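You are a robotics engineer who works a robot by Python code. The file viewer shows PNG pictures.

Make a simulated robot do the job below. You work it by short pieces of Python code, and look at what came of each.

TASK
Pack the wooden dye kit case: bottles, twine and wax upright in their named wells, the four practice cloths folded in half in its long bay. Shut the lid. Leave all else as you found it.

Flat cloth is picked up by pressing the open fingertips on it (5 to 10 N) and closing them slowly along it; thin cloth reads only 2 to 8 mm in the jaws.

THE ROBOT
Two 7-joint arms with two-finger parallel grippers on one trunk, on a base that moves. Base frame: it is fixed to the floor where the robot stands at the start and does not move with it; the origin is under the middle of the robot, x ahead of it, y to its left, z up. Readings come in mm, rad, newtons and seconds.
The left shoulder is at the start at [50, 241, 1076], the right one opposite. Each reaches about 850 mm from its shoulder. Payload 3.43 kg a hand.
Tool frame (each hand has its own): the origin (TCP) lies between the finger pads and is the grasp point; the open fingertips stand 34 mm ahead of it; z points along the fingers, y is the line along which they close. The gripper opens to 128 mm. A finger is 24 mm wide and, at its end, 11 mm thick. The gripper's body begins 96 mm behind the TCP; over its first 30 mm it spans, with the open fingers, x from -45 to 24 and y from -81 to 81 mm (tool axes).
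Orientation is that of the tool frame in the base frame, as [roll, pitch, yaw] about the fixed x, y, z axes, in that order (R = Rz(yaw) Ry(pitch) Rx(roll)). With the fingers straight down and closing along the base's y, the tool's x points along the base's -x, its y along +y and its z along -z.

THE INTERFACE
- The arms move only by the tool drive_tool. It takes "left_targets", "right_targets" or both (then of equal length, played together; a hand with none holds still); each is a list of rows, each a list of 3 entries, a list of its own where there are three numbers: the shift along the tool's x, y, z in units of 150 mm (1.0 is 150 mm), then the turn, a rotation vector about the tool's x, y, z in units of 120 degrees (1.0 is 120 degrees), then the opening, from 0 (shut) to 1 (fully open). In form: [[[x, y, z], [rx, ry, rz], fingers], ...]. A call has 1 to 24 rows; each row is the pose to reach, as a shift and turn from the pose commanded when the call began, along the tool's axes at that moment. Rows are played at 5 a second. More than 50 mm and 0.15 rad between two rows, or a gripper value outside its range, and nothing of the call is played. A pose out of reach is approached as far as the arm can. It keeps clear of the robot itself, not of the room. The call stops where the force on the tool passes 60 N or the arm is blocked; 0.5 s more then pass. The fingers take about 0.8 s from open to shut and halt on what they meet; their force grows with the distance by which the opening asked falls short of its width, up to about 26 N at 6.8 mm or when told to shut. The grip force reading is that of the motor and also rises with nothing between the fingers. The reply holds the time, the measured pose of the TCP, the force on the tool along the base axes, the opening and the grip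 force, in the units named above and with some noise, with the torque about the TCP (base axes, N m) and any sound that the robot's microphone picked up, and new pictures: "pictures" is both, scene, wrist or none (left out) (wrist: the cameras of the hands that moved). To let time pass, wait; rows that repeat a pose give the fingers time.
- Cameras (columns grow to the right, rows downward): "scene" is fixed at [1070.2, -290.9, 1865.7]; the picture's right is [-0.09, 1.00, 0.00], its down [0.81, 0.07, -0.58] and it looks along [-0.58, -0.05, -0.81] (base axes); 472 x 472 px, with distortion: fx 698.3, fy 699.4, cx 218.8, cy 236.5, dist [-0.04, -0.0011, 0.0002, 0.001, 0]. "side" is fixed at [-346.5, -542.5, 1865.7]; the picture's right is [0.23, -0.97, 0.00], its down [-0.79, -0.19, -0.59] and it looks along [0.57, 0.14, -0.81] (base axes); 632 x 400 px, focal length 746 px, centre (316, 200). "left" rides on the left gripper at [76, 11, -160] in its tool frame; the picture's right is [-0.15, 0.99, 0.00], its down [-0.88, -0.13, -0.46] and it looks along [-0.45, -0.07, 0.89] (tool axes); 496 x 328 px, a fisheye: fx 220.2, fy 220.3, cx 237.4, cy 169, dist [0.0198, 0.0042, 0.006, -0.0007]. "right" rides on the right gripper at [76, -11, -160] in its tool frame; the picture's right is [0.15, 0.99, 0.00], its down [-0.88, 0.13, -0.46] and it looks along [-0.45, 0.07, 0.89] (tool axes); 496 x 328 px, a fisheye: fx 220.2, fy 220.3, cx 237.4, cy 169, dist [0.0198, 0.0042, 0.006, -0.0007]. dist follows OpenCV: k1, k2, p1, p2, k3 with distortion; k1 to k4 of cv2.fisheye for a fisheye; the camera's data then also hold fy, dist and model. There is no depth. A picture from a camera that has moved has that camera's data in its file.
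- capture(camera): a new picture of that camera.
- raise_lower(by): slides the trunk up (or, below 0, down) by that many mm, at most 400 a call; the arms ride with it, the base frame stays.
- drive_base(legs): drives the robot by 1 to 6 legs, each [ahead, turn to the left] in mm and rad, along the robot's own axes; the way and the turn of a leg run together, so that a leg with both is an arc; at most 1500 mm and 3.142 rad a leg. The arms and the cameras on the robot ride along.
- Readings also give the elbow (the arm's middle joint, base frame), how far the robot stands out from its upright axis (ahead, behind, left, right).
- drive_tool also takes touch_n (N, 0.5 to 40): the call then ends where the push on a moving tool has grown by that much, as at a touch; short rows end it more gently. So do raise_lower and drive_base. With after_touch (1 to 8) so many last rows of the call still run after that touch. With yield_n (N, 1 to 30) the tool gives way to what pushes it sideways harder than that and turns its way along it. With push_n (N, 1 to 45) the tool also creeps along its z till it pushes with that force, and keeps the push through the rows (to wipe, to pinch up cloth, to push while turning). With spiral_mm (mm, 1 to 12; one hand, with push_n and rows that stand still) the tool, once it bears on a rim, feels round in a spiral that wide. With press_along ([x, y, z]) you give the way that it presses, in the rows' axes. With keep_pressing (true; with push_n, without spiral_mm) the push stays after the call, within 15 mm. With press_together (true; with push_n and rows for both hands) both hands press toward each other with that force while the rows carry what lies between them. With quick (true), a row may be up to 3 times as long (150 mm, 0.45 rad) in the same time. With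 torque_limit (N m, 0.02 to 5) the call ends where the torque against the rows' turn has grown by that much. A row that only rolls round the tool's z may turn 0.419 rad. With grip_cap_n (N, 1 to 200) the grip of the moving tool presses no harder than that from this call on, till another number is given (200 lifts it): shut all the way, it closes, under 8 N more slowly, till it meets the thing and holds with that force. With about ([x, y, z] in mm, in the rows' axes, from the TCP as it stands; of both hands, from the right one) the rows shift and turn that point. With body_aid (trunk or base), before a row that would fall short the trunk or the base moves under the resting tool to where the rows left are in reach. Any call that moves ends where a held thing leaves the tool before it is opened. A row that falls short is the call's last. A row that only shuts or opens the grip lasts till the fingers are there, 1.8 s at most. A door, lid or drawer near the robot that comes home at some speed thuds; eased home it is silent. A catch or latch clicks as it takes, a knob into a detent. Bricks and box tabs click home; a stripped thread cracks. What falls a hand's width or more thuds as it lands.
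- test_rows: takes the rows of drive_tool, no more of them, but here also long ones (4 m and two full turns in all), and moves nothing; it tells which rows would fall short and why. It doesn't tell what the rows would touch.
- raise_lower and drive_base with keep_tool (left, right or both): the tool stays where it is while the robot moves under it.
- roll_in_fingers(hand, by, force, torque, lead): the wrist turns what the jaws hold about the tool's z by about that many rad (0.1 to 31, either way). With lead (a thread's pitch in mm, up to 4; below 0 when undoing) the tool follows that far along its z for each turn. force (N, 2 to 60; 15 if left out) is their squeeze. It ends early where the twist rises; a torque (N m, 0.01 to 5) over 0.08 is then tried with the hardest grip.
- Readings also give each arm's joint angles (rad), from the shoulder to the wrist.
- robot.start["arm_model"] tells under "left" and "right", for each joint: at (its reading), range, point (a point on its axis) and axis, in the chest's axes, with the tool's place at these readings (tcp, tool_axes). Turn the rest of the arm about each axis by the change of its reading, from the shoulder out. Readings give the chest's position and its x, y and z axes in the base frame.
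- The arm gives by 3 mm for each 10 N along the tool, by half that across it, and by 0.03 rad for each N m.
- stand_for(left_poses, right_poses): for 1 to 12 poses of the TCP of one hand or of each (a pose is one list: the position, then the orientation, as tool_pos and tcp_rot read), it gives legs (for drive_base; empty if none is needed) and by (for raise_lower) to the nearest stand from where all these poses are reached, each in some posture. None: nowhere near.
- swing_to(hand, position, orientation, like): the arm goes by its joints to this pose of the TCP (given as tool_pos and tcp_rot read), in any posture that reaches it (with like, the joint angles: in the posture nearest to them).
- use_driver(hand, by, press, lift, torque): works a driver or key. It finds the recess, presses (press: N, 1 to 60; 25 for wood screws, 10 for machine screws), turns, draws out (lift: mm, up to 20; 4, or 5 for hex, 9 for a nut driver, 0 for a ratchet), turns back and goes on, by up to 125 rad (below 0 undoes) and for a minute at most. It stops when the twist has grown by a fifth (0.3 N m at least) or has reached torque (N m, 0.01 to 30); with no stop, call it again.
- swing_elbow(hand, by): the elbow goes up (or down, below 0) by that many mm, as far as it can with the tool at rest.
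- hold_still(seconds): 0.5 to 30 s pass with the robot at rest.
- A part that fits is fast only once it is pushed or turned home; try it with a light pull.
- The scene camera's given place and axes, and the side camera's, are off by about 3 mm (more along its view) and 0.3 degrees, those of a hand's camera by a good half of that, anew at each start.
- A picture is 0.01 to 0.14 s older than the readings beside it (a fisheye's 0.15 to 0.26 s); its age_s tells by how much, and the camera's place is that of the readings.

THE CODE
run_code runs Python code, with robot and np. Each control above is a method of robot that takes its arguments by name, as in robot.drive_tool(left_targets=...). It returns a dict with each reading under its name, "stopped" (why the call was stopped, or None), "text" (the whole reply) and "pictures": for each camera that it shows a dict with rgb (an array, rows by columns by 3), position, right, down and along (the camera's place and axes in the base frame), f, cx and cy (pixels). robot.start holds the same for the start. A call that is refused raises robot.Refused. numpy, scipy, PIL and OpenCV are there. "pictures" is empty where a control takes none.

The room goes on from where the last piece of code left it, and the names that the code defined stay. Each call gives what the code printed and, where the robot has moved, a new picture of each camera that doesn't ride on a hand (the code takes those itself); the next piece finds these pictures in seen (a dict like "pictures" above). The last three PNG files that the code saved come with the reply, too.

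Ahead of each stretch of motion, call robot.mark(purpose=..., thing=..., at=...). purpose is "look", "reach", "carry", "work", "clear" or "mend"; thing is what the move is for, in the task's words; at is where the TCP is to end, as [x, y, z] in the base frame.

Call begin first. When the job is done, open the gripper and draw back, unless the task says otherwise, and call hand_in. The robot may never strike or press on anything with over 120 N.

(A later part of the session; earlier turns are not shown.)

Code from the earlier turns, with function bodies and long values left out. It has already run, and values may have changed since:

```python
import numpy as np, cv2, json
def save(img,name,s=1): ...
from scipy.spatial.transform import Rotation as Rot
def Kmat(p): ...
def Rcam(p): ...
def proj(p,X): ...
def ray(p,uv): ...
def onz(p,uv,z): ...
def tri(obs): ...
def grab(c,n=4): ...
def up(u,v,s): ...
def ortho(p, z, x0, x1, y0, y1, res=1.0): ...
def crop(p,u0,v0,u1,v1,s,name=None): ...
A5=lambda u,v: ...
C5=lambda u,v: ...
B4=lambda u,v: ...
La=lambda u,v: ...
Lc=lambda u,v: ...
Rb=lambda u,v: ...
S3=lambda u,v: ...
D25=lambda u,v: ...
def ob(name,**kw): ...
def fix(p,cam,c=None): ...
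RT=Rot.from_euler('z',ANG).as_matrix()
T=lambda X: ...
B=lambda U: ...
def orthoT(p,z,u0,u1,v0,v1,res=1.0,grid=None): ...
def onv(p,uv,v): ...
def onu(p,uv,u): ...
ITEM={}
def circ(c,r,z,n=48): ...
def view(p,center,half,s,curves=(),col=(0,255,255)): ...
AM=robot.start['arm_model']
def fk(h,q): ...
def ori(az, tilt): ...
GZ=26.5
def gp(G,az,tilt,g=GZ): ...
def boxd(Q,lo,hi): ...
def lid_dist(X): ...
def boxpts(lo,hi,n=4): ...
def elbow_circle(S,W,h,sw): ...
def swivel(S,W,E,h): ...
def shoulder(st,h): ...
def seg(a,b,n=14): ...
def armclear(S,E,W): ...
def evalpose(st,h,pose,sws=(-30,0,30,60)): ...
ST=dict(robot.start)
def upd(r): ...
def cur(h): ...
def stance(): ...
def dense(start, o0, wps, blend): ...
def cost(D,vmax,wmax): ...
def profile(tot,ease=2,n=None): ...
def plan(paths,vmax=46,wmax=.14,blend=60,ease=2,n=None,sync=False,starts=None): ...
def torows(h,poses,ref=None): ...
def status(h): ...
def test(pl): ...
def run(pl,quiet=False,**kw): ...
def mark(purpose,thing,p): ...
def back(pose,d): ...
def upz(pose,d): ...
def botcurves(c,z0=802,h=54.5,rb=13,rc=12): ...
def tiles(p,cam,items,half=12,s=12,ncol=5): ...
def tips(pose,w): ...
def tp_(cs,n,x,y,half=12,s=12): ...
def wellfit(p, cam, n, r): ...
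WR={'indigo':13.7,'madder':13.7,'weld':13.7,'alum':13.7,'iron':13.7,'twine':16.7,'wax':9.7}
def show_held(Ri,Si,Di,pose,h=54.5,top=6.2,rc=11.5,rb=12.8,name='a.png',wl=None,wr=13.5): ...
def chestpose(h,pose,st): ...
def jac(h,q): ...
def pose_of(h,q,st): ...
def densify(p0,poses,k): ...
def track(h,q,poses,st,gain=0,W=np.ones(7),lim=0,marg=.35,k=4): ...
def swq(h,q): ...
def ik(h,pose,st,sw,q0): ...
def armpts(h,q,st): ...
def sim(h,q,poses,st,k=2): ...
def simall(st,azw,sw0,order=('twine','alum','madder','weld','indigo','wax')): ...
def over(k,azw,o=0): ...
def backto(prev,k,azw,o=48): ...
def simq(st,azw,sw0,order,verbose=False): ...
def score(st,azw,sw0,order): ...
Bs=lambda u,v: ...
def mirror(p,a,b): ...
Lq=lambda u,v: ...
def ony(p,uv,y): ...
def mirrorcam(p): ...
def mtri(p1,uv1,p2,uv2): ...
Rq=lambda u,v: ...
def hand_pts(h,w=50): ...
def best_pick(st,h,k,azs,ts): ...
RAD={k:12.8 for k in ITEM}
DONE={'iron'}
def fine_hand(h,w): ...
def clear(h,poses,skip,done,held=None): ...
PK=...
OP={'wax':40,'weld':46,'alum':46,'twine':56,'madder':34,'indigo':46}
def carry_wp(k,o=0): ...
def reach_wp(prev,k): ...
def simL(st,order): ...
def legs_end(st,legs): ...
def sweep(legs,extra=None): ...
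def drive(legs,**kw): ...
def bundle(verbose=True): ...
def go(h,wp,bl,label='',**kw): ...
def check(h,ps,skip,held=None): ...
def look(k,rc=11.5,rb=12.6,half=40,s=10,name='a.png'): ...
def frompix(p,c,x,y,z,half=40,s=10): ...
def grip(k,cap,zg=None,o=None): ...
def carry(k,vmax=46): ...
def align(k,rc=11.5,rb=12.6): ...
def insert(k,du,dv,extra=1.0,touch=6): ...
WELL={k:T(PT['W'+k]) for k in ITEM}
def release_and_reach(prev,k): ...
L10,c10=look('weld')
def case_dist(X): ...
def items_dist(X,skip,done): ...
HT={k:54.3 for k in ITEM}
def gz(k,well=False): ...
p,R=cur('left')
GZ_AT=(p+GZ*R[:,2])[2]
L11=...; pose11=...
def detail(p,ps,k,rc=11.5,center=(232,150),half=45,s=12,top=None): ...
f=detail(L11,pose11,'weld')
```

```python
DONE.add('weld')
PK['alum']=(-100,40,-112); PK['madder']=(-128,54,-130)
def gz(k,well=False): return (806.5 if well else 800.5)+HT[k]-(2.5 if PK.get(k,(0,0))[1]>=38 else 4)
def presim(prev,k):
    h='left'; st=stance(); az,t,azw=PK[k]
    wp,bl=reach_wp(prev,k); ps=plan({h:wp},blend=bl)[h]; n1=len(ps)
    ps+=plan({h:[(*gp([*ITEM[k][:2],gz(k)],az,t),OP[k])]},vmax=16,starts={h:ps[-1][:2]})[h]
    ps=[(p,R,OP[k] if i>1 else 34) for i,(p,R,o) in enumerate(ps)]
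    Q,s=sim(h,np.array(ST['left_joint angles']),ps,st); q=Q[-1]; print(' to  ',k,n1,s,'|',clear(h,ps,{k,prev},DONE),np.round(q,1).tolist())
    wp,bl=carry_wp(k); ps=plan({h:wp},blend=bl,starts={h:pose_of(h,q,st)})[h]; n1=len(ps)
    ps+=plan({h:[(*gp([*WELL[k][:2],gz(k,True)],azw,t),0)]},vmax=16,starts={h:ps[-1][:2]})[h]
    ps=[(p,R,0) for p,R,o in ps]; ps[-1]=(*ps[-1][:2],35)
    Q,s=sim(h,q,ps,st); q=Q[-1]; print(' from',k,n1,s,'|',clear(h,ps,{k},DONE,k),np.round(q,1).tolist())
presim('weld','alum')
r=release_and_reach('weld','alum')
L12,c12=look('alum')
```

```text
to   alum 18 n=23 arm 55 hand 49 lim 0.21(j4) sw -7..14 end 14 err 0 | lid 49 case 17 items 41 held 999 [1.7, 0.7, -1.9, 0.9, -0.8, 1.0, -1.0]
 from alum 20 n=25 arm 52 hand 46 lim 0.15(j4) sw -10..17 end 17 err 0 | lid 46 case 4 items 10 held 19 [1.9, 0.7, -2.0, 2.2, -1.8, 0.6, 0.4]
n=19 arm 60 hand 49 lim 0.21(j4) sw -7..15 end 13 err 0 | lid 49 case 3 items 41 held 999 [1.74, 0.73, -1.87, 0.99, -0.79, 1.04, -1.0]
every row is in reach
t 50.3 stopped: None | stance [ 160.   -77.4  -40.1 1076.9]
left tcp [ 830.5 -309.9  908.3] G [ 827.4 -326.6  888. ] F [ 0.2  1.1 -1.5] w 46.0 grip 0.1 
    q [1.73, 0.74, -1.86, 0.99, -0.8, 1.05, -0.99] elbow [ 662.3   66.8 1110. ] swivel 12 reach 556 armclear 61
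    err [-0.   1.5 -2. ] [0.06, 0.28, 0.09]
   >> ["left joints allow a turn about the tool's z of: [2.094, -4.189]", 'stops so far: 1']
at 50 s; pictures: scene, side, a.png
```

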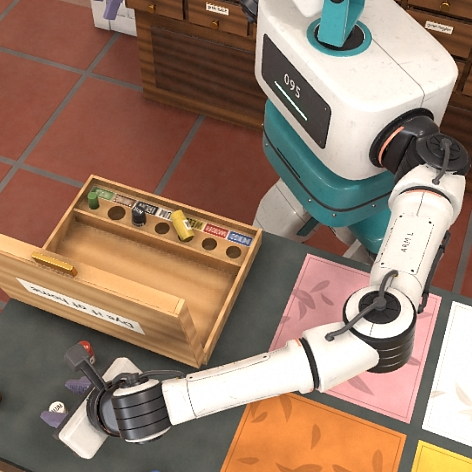

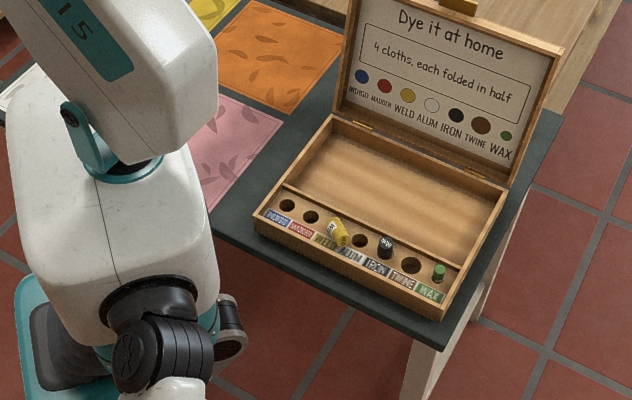

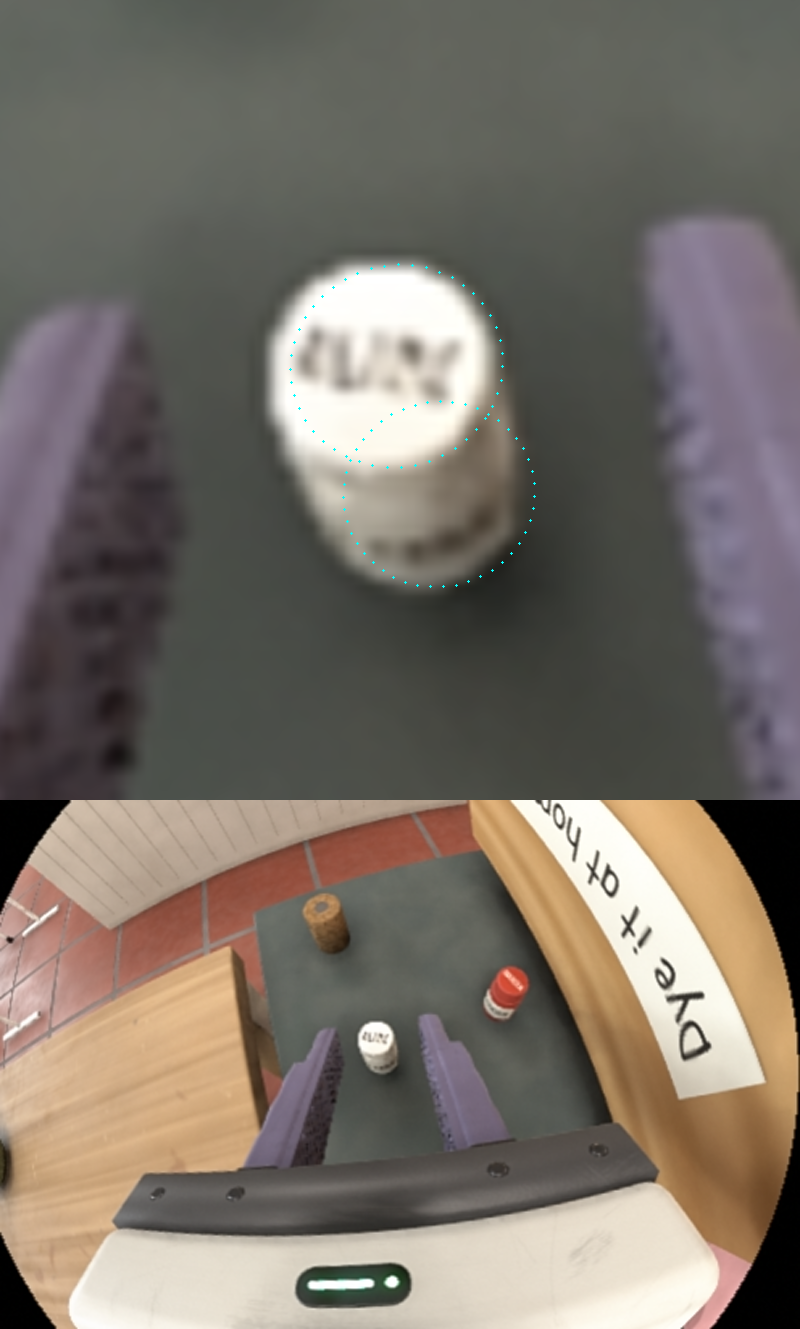

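```python
S6=grab('scene',8); D6=grab('side',8); ims=[]
for p,cam in((S6,'scene'),(D6,'side')):
    q=fix(p,cam); ims.append(view(q,proj(q,B(WELL['weld']+[0,0,15]))[0],28,13,[circ(WELL['weld'],13.5,830.3)])); print(np.round(proj(q,B(WELL['weld']+[0,0,15]))[0]))
save(np.hstack(ims),'h.png'); print(r['text'])
```

```text
[185. 231.]
[335. 223.]
clock: 50.3
left_tool_pos: [704.2, -538.3, 908.3]
left_tcp_rot: [3.135, -0.698, -2.035]
left_wrist_force: [0.5, 1.0, -1.5]
left_wrist_torque: [0.22, 0.11, -0.02]
left_gripper_width: 46.0
left_finger_force: 0.1
left_joint angles: [1.731, 0.735, -1.857, 0.988, -0.799, 1.047, -0.993]
left_elbow: [653.0, -129.0, 1110.0]
right_tool_pos: [-150.6, -629.4, 984.5]
right_tcp_rot: [3.138, -0.44, -1.026]
right_wrist_force: [2.1, 1.4, 0.9]
right_wrist_torque: [-0.06, 0.52, -0.1]
right_gripper_width: 59.6
right_finger_force: 0.1
right_joint angles: [-0.803, 1.086, 1.574, 2.176, -1.545, 1.901, 0.148]
right_elbow: [-332.0, -371.0, 989.0]
left joints allow a turn about the tool's z of: [2.094, -4.189]
trunk travel left (down, up): [-248.0, 153.0]
robot x, y, heading: [129.0, -120.5, -0.994]
stands out: [710.0, 280.0, 500.0, 580.0]
chest position: [130.5, -120.6, 1076.9]
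chest axes: [[0.5435, -0.8394, 0.0001], [0.8394, 0.5435, -0.0001], [0.0, 0.0001, 1.0]]
stops so far: 1
at 50 s; pictures: h.png
```

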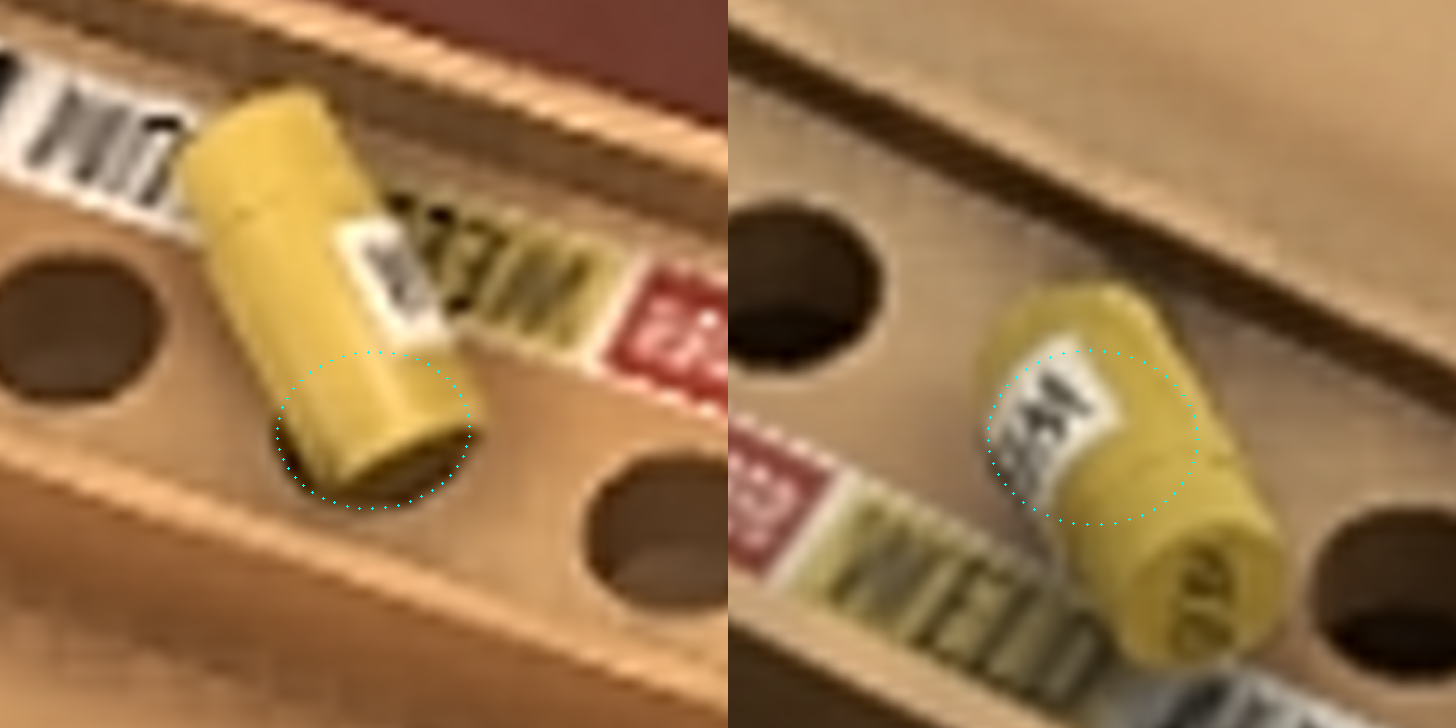

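```python
Sq,Dq=fix(S6,'scene'),fix(D6,'side')
v13=lambda c,x,y:[c[0]-28+(x+.5)/13-.5,c[1]-28+(y+.5)/13-.5]
capT,e1=tri([(Sq,v13((185,231),245,119)),(Dq,v13((335,223),475,598))]); foot,e2=tri([(Sq,v13((185,231),408,448)),(Dq,v13((335,223),342,348))])
capT,foot=T(capT),T(foot); d=capT-foot; print(capT,e1,foot,e2,np.linalg.norm(d),np.degrees(np.arctan2(d[1],d[0])),np.degrees(np.arcsin(d[2]/np.linalg.norm(d))))
def ring(c,ax,r,n=40):
    ax=ax/np.linalg.norm(ax); a=np.cross(ax,[0,0,1.]); a=a/np.linalg.norm(a) if np.linalg.norm(a)>1e-6 else np.array([1,0,0.]); b=np.cross(ax,a); t=np.linspace(0,2*np.pi,n)[:,None]
    return B(c+r*(np.cos(t)*a+np.sin(t)*b))
def bottle_rings(capT,ax):
    ax=ax/np.linalg.norm(ax); return [ring(capT,ax,11.5),ring(capT-14*ax,ax,12.6),ring(capT-50*ax,ax,12.6),ring(capT-54.3*ax,ax,11)]
ims=[view(q,c,28,13,bottle_rings(capT,d)) for q,c in((Sq,(185,231)),(Dq,(335,223)))]
save(np.hstack(ims),'h.png')
```

```text
[ 415.4 -328.7  853.2] [0.0, 0.0] [ 449.  -290.3  837.4] [0.6, 0.6] 53.462421346042255 -131.19177984484023 17.11751748862996
at 50 s; pictures: h.png
```

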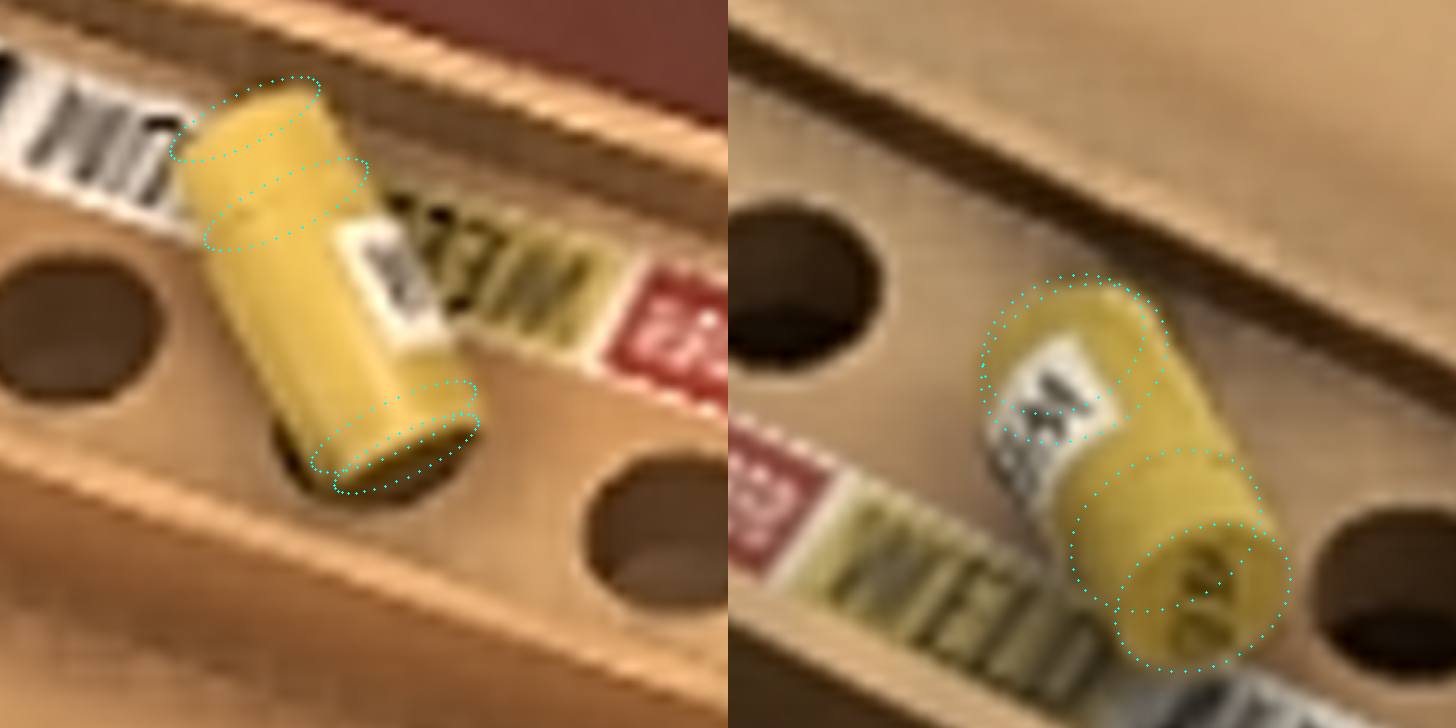

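```python
DONE.discard('weld')
bax=d/np.linalg.norm(d)   # foot -> cap
def mend_pose(capT,bax,tau=57,depth=25,xoff=-5):
    az=np.degrees(np.arctan2(-bax[1],-bax[0])); R=ori(az,tau); P=capT-depth*bax
    return (P-R@np.array([xoff,0,34]),R)
gm=mend_pose(capT,bax)
def held_pose(gm,capT,bax,cap_to,az):
    # tool pose that has the held bottle upright with its cap top at cap_to
    ct=gm[1].T@(capT-gm[0]); at=gm[1].T@bax; t=np.degrees(np.arctan2(at[0],-at[2]))
    R=ori(az,t); fixr=Rot.align_vectors([[0,0,1]],[R@at])[0].as_matrix(); R=fixr@R
    return (np.asarray(cap_to)-R@ct,R),t
w=WELL['weld']; fin,tf=held_pose(gm,capT,bax,[w[0],w[1],864],2); print('final tilt',tf)
print('grasp',clear('right',[(*gm,33)],{'weld'},DONE),'| final',clear('right',[(*fin,33)],{'weld'},DONE))
prem=(gm[0]+[-12,-14,34],gm[1])
wp=[(*gp([300,-500,945],20,45),44),(*prem,36)]
ps=plan({'right':wp},blend=120)['right']; st=stance()
Q,s=sim('right',np.array(ST['right_joint angles']),ps,st); print(s,clear('right',ps,{'weld'},DONE),np.round(Q[-1],2))
ps2=plan({'right':[(*gm,33)]},vmax=14,starts={'right':ps[-1][:2]})['right']; Q,s=sim('right',Q[-1],ps2,st); print(s,clear('right',ps2,{'weld'},DONE),np.round(Q[-1],2).tolist())
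ps3=plan({'right':[(gm[0]+[0,0,32],gm[1],0),(*upz(fin,38),0)]},blend=15,starts={'right':gm})['right']; Q,s=sim('right',Q[-1],ps3,st); print(s,np.round(Q[-1],2).tolist())
print(robot.test_rows(right_targets=torows('right',ps))['text'])
print(robot.test_rows(right_targets=torows('right',ps[1::2]+ps2[-1:]+ps3[1::2]+[(*fin,0)]))['text'])
```

```text
final tilt -15.882482511370034
grasp lid 196 case 5 items 15 held 999 | final lid 79 case 4 items 51 held 999
n=15 arm 357 hand 212 lim 0.00(j1) sw -39..18 end 18 err 14 lid 212 case 27 items 28 held 999 [-1.1  2.1  1.   2.2 -0.7  0.4 -1.1]
n=5 arm 338 hand 196 lim 0.00(j1) sw 19..24 end 24 err 21 lid 196 case 5 items 15 held 999 [-1.15, 2.26, 0.85, 2.2, -0.47, 0.28, -1.32]
n=13 arm 238 hand 87 lim 0.00(j1) sw 14..45 end 14 err 165 [-1.15, 2.57, 1.36, 1.65, -1.04, 1.57, 0.73]
every row is in reach
right hand would fall short: row 12, 13, 14, 15 (row 12: joint 1, 2 at its end (1 is at the shoulder); short by 10.0 mm and 0.244 rad; another posture of the arm reaches the last pose; with body_aid the robot looks for a place from which the rows are in reach)
at 50 s; pictures: scene, side
```

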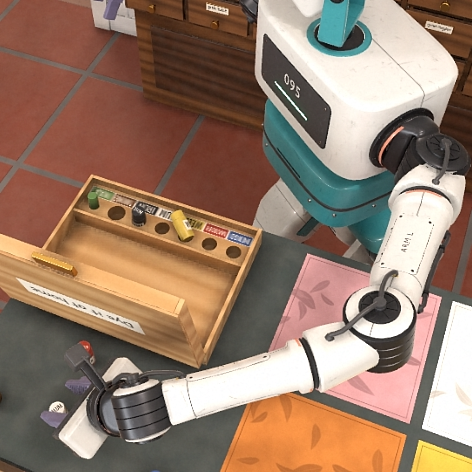

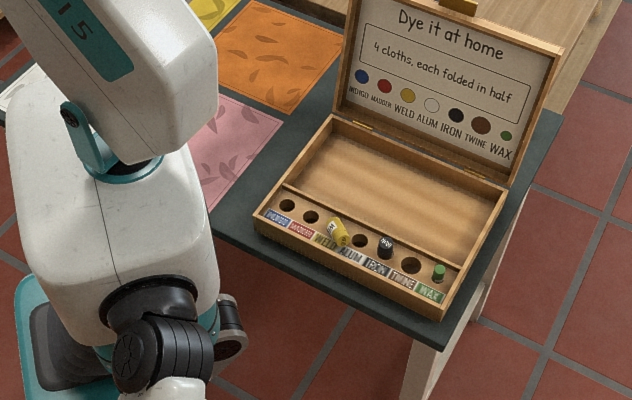

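```python
for sw in(-30,-15,0,15,30):
    q,e=ik('right',gm,st,sw,[1.3,1.0,-1.4,2.2,-.5,.6,-.8]); q2,e2=ik('right',fin,st,sw,[1.5,.6,-1.5,1.7,-1,1.6,0]); print(sw,np.round(q,2).tolist(),round(e,3),np.round(q2,2).tolist(),round(e2,3))
rng=np.random.default_rng(1); out=[]; rg=np.array(AM['right']['range']); q0=np.array(ST['right_joint angles'])
for i in range(250):
    via=[rng.uniform(250,480),rng.uniform(-760,-430),rng.uniform(930,1020)]; az=rng.uniform(-40,45); t=rng.uniform(20,60)
    ps=plan({'right':[(*gp(via,az,t),44),(*prem,36)]},blend=150)['right']
    Q=track('right',q0,ps+ps2+ps3+[(*fin,0)],st,lim=.15,k=1); mg=np.minimum(Q-rg[:,0],rg[:,1]-Q)
    if np.linalg.norm(pose_of('right',Q[-1],st)[0]-fin[0])<2: out.append((len(ps),np.round(via),round(az),round(t),np.round(mg[3:].min(0),2).tolist(),round(Q[:,1].max(),2),round(Q[:,5].min(),2),round(swq('right',Q[len(ps)])),round(swq('right',Q[-1]))))
out.sort(key=lambda x:(x[0]+8*max(0,x[5]-1.3)))
for o in out[:12]: print(o)
print(len(out))
```

```text
-30 [0.62, 0.84, -0.75, 2.19, -1.54, 1.04, -0.59] 0.0 [1.39, 0.01, -1.3, 1.49, -1.58, 2.01, 0.76] 0.06
-15 [0.92, 0.97, -1.12, 2.19, -1.4, 0.81, -0.62] 0.0 [1.43, 0.0, -1.34, 1.47, -1.54, 1.99, 0.76] 0.0
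0 [1.33, 1.02, -1.59, 2.19, -1.22, 0.58, -0.71] 0.0 [1.6, 0.02, -1.54, 1.47, -1.36, 1.81, 0.74] 0.0
15 [1.74, 0.96, -2.06, 2.19, -0.87, 0.37, -0.97] 0.0 [1.77, 0.01, -1.74, 1.47, -1.17, 1.64, 0.68] 0.0
30 [2.03, 0.82, -2.42, 2.19, -0.1, 0.26, -1.66] 0.0 [1.94, -0.04, -1.94, 1.47, -0.98, 1.48, 0.6] 0.0
0
at 50 s; pictures: none, as the robot has not moved
```

```python
for off in([-25,-29,62],[-40,-46,80]):
    prem=(gm[0]+off,gm[1]); qt,e=ik('right',prem,st,-5,[1.2,1.0,-1.4,2.2,-1.2,.6,-.7]); print(np.round(qt,2),e)
    P_=[(*pose_of('right',q0+(qt-q0)*t,st),60) for t in np.linspace(0,1,21)]
    print(clear('right',P_,set(),DONE)); print(np.array([p+34*R[:,2] for p,R,o in P_[::2]]).T)
    print('elbow',np.array([armpts('right',q0+(qt-q0)*t,st)[1] for t in np.linspace(0,1,6)]).T)
    ps2=plan({'right':[(*gm,33)]},vmax=14,starts={'right':prem})['right']
    Q,s=sim('right',qt,ps2+ps3+[(*fin,0)],st); print(s,np.round(Q[len(ps2)-1],2).tolist(),np.round(Q[-1],2).tolist())
```

```text
[ 1.3  1.2 -1.3  2.2 -1.1  0.8 -0.7] 1.7053025658242404e-15
lid 221 case 56 items 43 held 999
[[  50.2  120.7  189.3  251.1  302.8  342.8  371.3  389.8  400.6  406.   407.9]
 [-655.8 -640.4 -613.8 -577.8 -535.1 -489.4 -444.6 -404.3 -371.6 -348.9 -337.7]
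 [ 953.8  935.2  927.5  928.   933.2  939.3  943.2  942.8  937.3  926.7  912. ]]
elbow [[-209.9 -168.3 -120.8  -76.9  -44.6  -28.8]
 [-451.8 -487.3 -524.5 -557.5 -581.6 -594.5]
 [ 988.9  956.2  948.2  964.1  998.8 1044.4]]
n=22 arm 124 hand 79 lim 0.27(j4) sw -5..16 end 16 err 0 [1.22, 1.02, -1.47, 2.19, -1.27, 0.64, -0.68] [1.78, 0.01, -1.75, 1.47, -1.17, 1.63, 0.68]
[ 1.3  1.2 -1.3  2.2 -1.   0.8 -0.8] 4.0835034276418925e-13
lid 240 case 75 items 60 held 999
[[  50.2  121.5  189.   248.1  296.1  332.1  357.3  373.5  383.4  389.3  392.9]
 [-655.8 -638.4 -610.2 -573.2 -531.  -487.2 -445.7 -409.6 -381.6 -363.  -354.7]
 [ 953.8  937.5  932.2  934.5  940.6  947.   951.2  951.5  947.8  940.3  930. ]]
elbow [[-209.9 -167.7 -122.3  -83.2  -57.6  -48.9]
 [-451.8 -490.1 -528.  -559.5 -580.6 -589.9]
 [ 988.9  959.8  956.7  976.5 1012.  1054. ]]
n=24 arm 124 hand 79 lim 0.27(j4) sw -5..16 end 16 err 0 [1.24, 1.02, -1.48, 2.19, -1.27, 0.63, -0.69] [1.79, 0.01, -1.76, 1.47, -1.15, 1.62, 0.68]
at 50 s; pictures: none, as the robot has not moved
```

```python
prem=(gm[0]+[-25,-29,62],gm[1]); qt,e=ik('right',prem,st,-5,[1.2,1.0,-1.4,2.2,-1.2,.6,-.7])
mark('mend','weld bottle',gm[0])
r=upd(robot.swing_to(hand='right',position=B(prem[0]).tolist(),orientation=Rot.from_matrix(RT@prem[1]).as_euler('xyz').tolist(),like=qt.tolist()))
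print(r['clock'],r['stopped']); status('right')
R7=grab('right',6); q=fix(R7,'right'); c7=np.round(proj(q,B((capT+foot)/2))[0]).astype(int); print(c7)
save(view(q,c7,45,12,bottle_rings(capT,bax)+[circ(WELL[n],13.5,830.3) for n in('alum','madder','indigo')]),'a.png')
for n in('alum','madder','indigo'): f=wellfit(R7,'right',n,WR[n]); print(n,f and (f[0]-WELL[n],f[1:4]))
save(R7['rgb'],'b.png',2)
```

```text
55.3 None
right tcp [ 389.3 -358.9  930.6] G [ 404.  -342.2  916.1] F [ 2.  -0.7 -2. ] w 59.6 grip 0.0 
    q [1.28, 1.15, -1.31, 2.23, -1.08, 0.79, -0.71] elbow [ -28.2 -594.  1041. ] swivel -6 reach 304 armclear 374
[233 153]
alum (array([-0.9,  0.6,  0. ]), (np.float64(13.514154568289216), 48, 0.12485564578101668))
madder (array([-0.8,  1.1,  0. ]), (np.float64(13.329484458838623), 48, 0.17031162434085764))
indigo (array([-1.1,  1. ,  0. ]), (np.float64(13.341058676426583), 48, 0.15487839987323582))
at 55 s; pictures: scene, side, a.png, b.png
```

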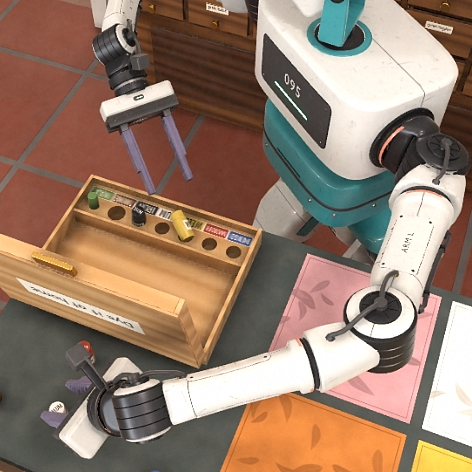

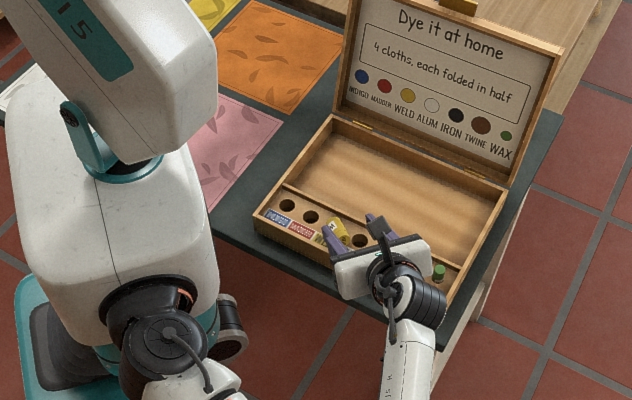

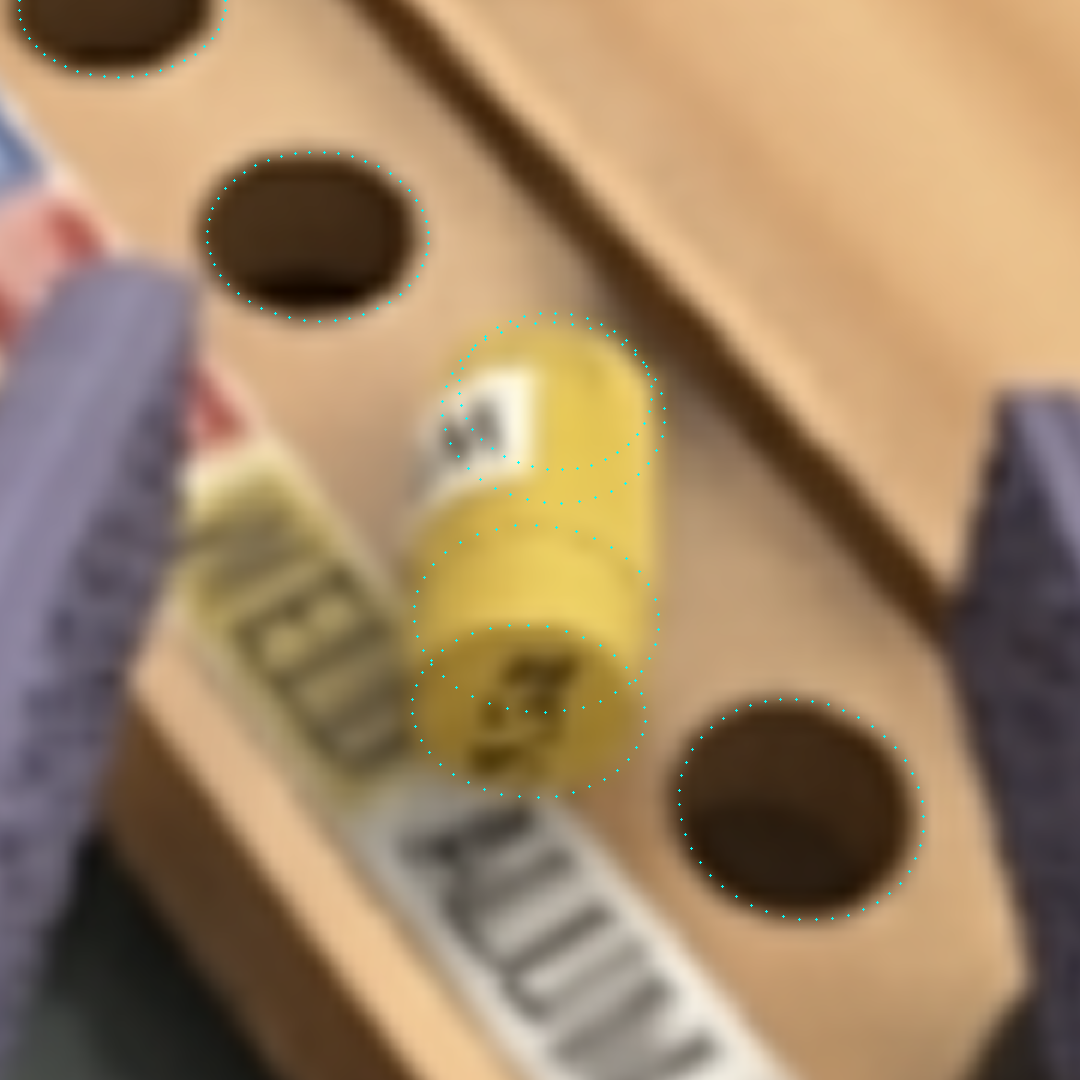

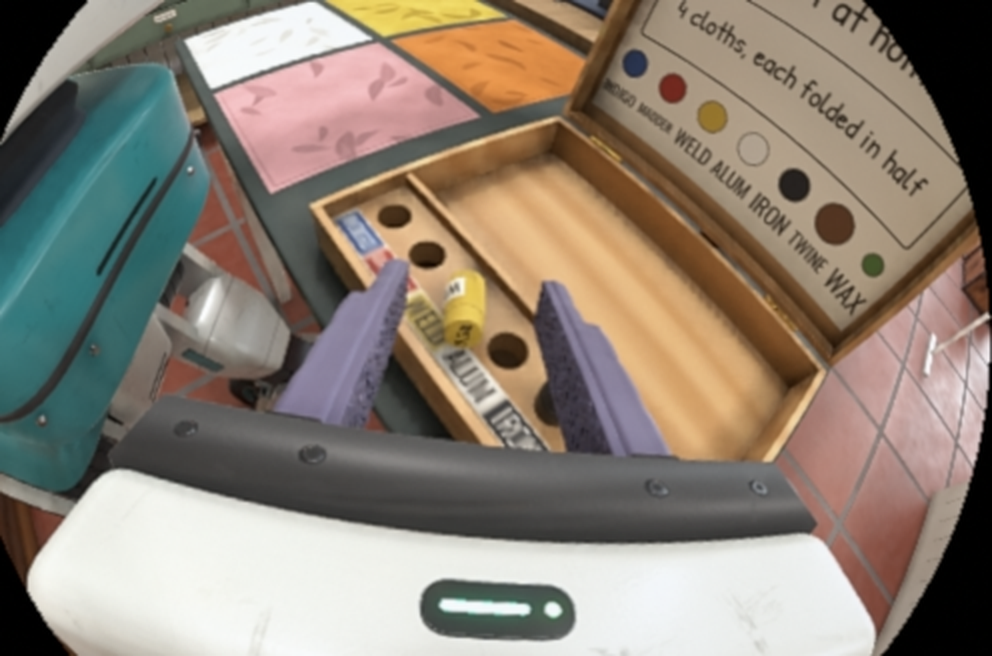

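```python
capT2=capT+[-.6,.6,0]; gm=mend_pose(capT2,bax,depth=26.5)
ps=plan({'right':[(gm[0]+[-5,-6,22],gm[1],34),(*gm,34)]},vmax=16,blend=15,ease=1)['right']; ps=[(a,b,34) for a,b,c in ps]
print(clear('right',ps,{'weld'},DONE))
r=run({'right':ps+[(*gm,0)]},grip_cap_n=14)
R8=grab('right',5); S8=grab('scene',5); gm_=cur('right'); q=fix(R8,'right'); c8=np.round(proj(q,B((capT+foot)/2))[0]).astype(int)
save(np.hstack([view(q,c8,30,12,bottle_rings(capT2,bax)),view(fix(S8,'scene'),(185,231),30,12,bottle_rings(capT2,bax))]),'h.png'); print(c8)
```

```text
lid 196 case 4 items 16 held 999
t 57.6 stopped: None | stance [ 160.   -77.5  -40.2 1077.4]
right tcp [ 414.6 -328.5  868.3] G [ 429.3 -311.7  853.9] F [ 1.9 -0.6 -2.7] w 25.0 grip 12.1 
    q [1.18, 1.02, -1.42, 2.19, -1.3, 0.65, -0.67] elbow [   7.8 -595.5 1011. ] swivel -5 reach 314 armclear 337
    err [ 0.2 -0.   0.2] [-0.04, -0.32, 0.2]
   >> ["right joints allow a turn about the tool's z of: [5.061, -2.269]", 'stops so far: 1']
[237 151]
at 58 s; pictures: scene, side, h.png
```

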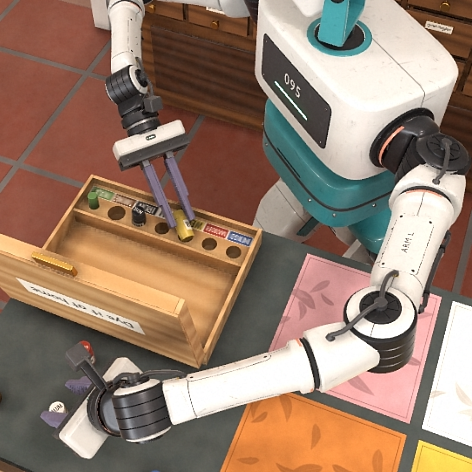

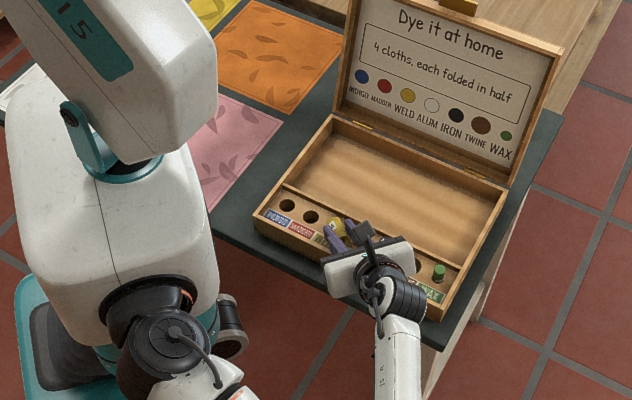

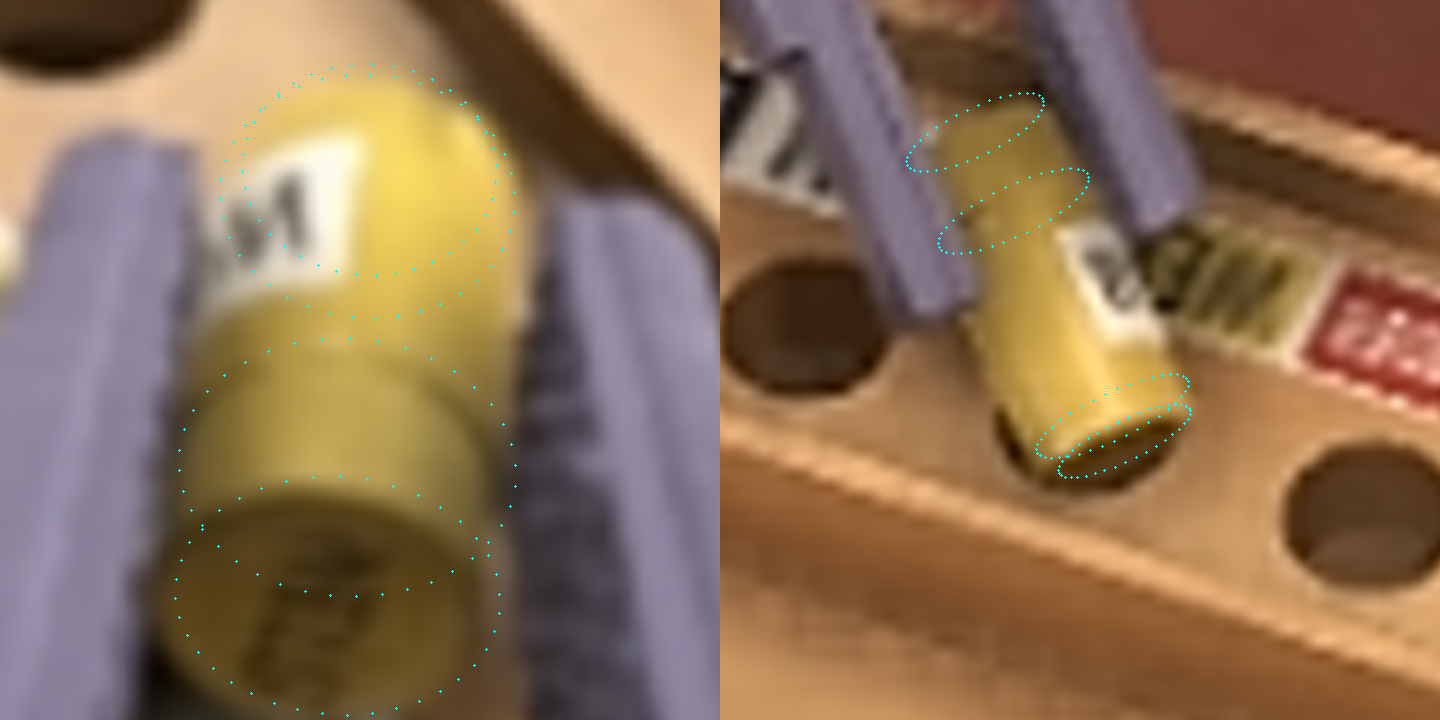

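```python
capT3=capT2+[-.8,0,-1]; bax3=capT3-(foot+[-.6,.6,0]); bax3/=np.linalg.norm(bax3)
fin,tf=held_pose(gm_,capT3,bax3,[w[0],w[1],896],2); print(tf)
ps=plan({'right':[(gm_[0]+[0,0,30],gm_[1],0),(*fin,0)]},blend=14,vmax=30,wmax=.13)['right']
ct=gm_[1].T@(capT3-gm_[0]); at=gm_[1].T@bax3
low=[min(T(ring(p+R@(ct-54.3*at),R@at,12))[:,2]) for p,R,o in ps]; print(np.round(low),np.round([(p+R@(ct-54.3*at))[0] for p,R,o in ps]))
if check('right',ps,{'weld'}):
    r=run({'right':ps})
    R9=grab('right',6); S9=grab('scene',6); D9=grab('side',6); pr=cur('right'); cT=pr[0]+pr[1]@ct; ax=pr[1]@at; print(cT,ax*57.3)
    ims=[]; cc=[]
    for p,cam,hf in((R9,'right',30),(S9,'scene',25),(D9,'side',25)):
        q=fix(p,cam); c=np.round(proj(q,B(cT-35*ax))[0]).astype(int); cc.append(c); ims.append(view(q,c,hf,300//hf,bottle_rings(cT,ax+[1e-4,0,0])+[circ(w,13.5,830.3)]))
    save(np.hstack(ims[:2]),'a.png'); save(ims[2],'b.png'); print(cc)
    for n in('alum','madder','indigo'): f=wellfit(R9,'right',n,WR[n]); print(n,f and (f[0]-WELL[n],f[1:4]))
```

```text
-16.881676998283705
[835. 848. 848. 846. 843. 840. 838. 836. 835. 835. 836. 837. 839. 841. 842.] [449. 450. 452. 454. 455. 455. 455. 454. 452. 451. 449. 447. 445. 444. 443.]
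n=15 arm 124 hand 80 lim 0.28(j4) sw -6..13 end 13 err 0 | lid 80 case 19 items 34 held 999 [1.79, 0.01, -1.68, 1.43, -1.15, 1.73, 0.67]
every row is in reach
t 61.0 stopped: None | stance [ 159.9  -77.6  -40.2 1074.9]
right tcp [ 457.8 -298.   899.8] G [ 450.2 -297.9  874.4] F [-0.   0.5 -0.3] w 25.0 grip 11.8 
    q [1.79, 0.01, -1.67, 1.44, -1.15, 1.73, 0.67] elbow [ 284.5 -477.9 1141. ] swivel 13 reach 486 armclear 125
    err [-0.8  0.2 -0.5] [0.1, -0.09, 0.06]
   >> ["right joints allow a turn about the tool's z of: [2.618, -3.665]", 'stops so far: 1']
[ 442.3 -297.7  895.5] [-0.1 -0.1 57.3]
[array([235, 146]), array([185, 225]), array([335, 218])]
alum (array([-0.1,  0.3,  0. ]), (np.float64(13.54764608472096), 48, 0.13302325633450862))
madder (array([0. , 0.1, 0. ]), (np.float64(13.613172768058586), 48, 0.1390522279834382))
indigo (array([-0.2, -0.1,  0. ]), (np.float64(13.582639527549409), 48, 0.1081273393351702))
at 61 s; pictures: scene, side, a.png, b.png
```

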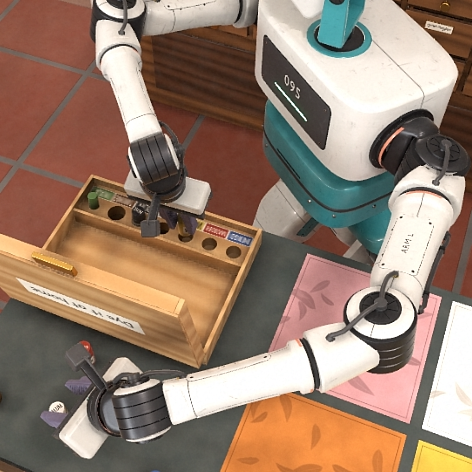

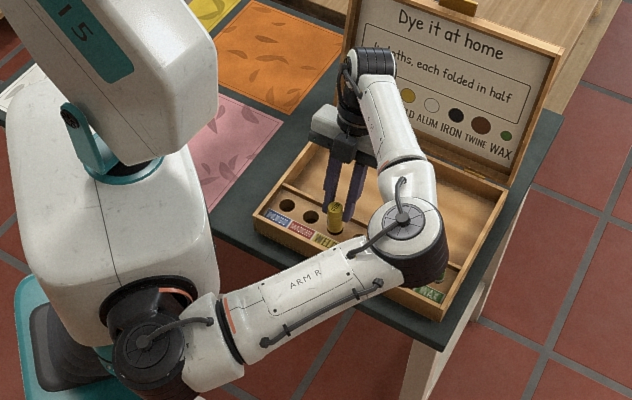

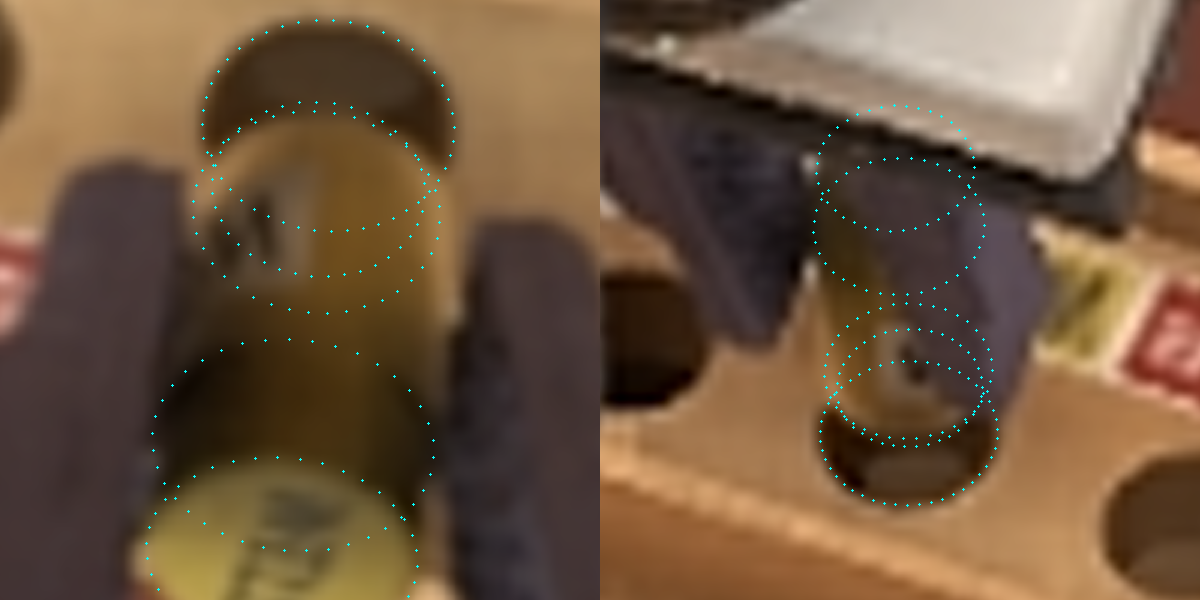

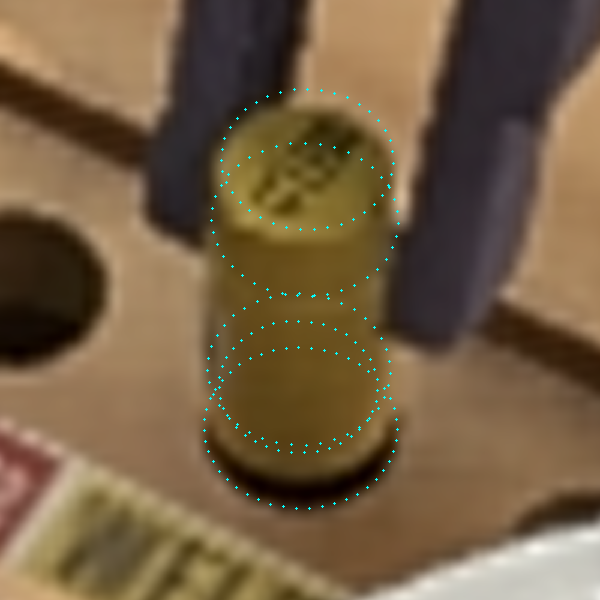

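```python
topm=np.array([440.95,-296.95,894.6]); botm=np.array([439.2,-297.6,840.4]); ax=(topm-botm)/np.linalg.norm(topm-botm)
ims=[]
for (p,cam,hf),c in zip(((R9,'right',30),(S9,'scene',25),(D9,'side',25)),cc):
    rr=[ring(topm,ax,11.5),ring(topm-14*ax,ax,12.6),ring(topm-54.3*ax,ax,11.6)]
    ims.append(cv2.resize(view(fix(p,cam),c,hf,300//hf,rr+[circ(w,13.5,830.3)]),(500,500)))
save(np.hstack(ims),'a.png')
```

```text
at 61 s; pictures: a.png
```

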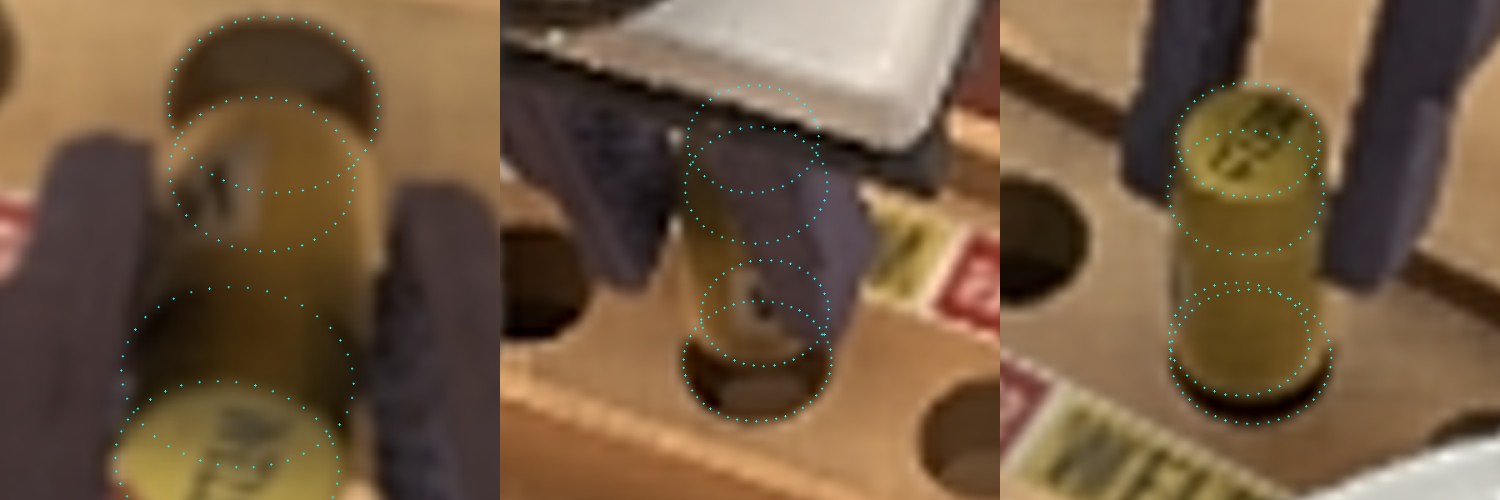

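```python
botm=np.array([439.0,-298.2,840.0]); ax=(topm-botm)/np.linalg.norm(topm-botm)
Rfix=Rot.align_vectors([[0,0,1]],[ax])[0].as_matrix(); Rn=Rfix@pr[1]; bt=pr[1].T@(botm-pr[0])
rows=[(np.array([443.1,-297.7,z])-Rn@bt,Rn,0) for z in(838,834,830,825,820,815,811,808.5)]
print(clear('right',[(*rows[-1][:2],34)],{'weld'},DONE))
r=run({'right':rows},touch_n=6); p,R=cur('right'); print('bottom',p+R@bt)
D10=grab('side',4); R10=grab('right',4)
save(np.hstack([view(fix(D10,'side'),cc[2],25,12),view(fix(R10,'right'),cc[0],30,10)]),'a.png')
```

```text
lid 80 case 0 items 48 held 999
t 63.0 stopped: None | stance [ 160.   -77.5  -40.2 1074.9]
right tcp [ 460.3 -298.9  869.4] G [ 453.5 -298.3  843.8] F [-0.5  1.4 -0.3] w 25.0 grip 11.8 
    q [1.74, 0.04, -1.7, 1.47, -1.2, 1.65, 0.67] elbow [ 282.4 -484.8 1125. ] swivel 12 reach 479 armclear 125
    err [ 0.5 -0.   0.5] [-0.23, 0.08, -0.05]
   >> ["right joints allow a turn about the tool's z of: [2.618, -3.665]", 'stops so far: 1']
bottom [ 443.5 -298.   809. ]
at 63 s; pictures: scene, side, a.png
```

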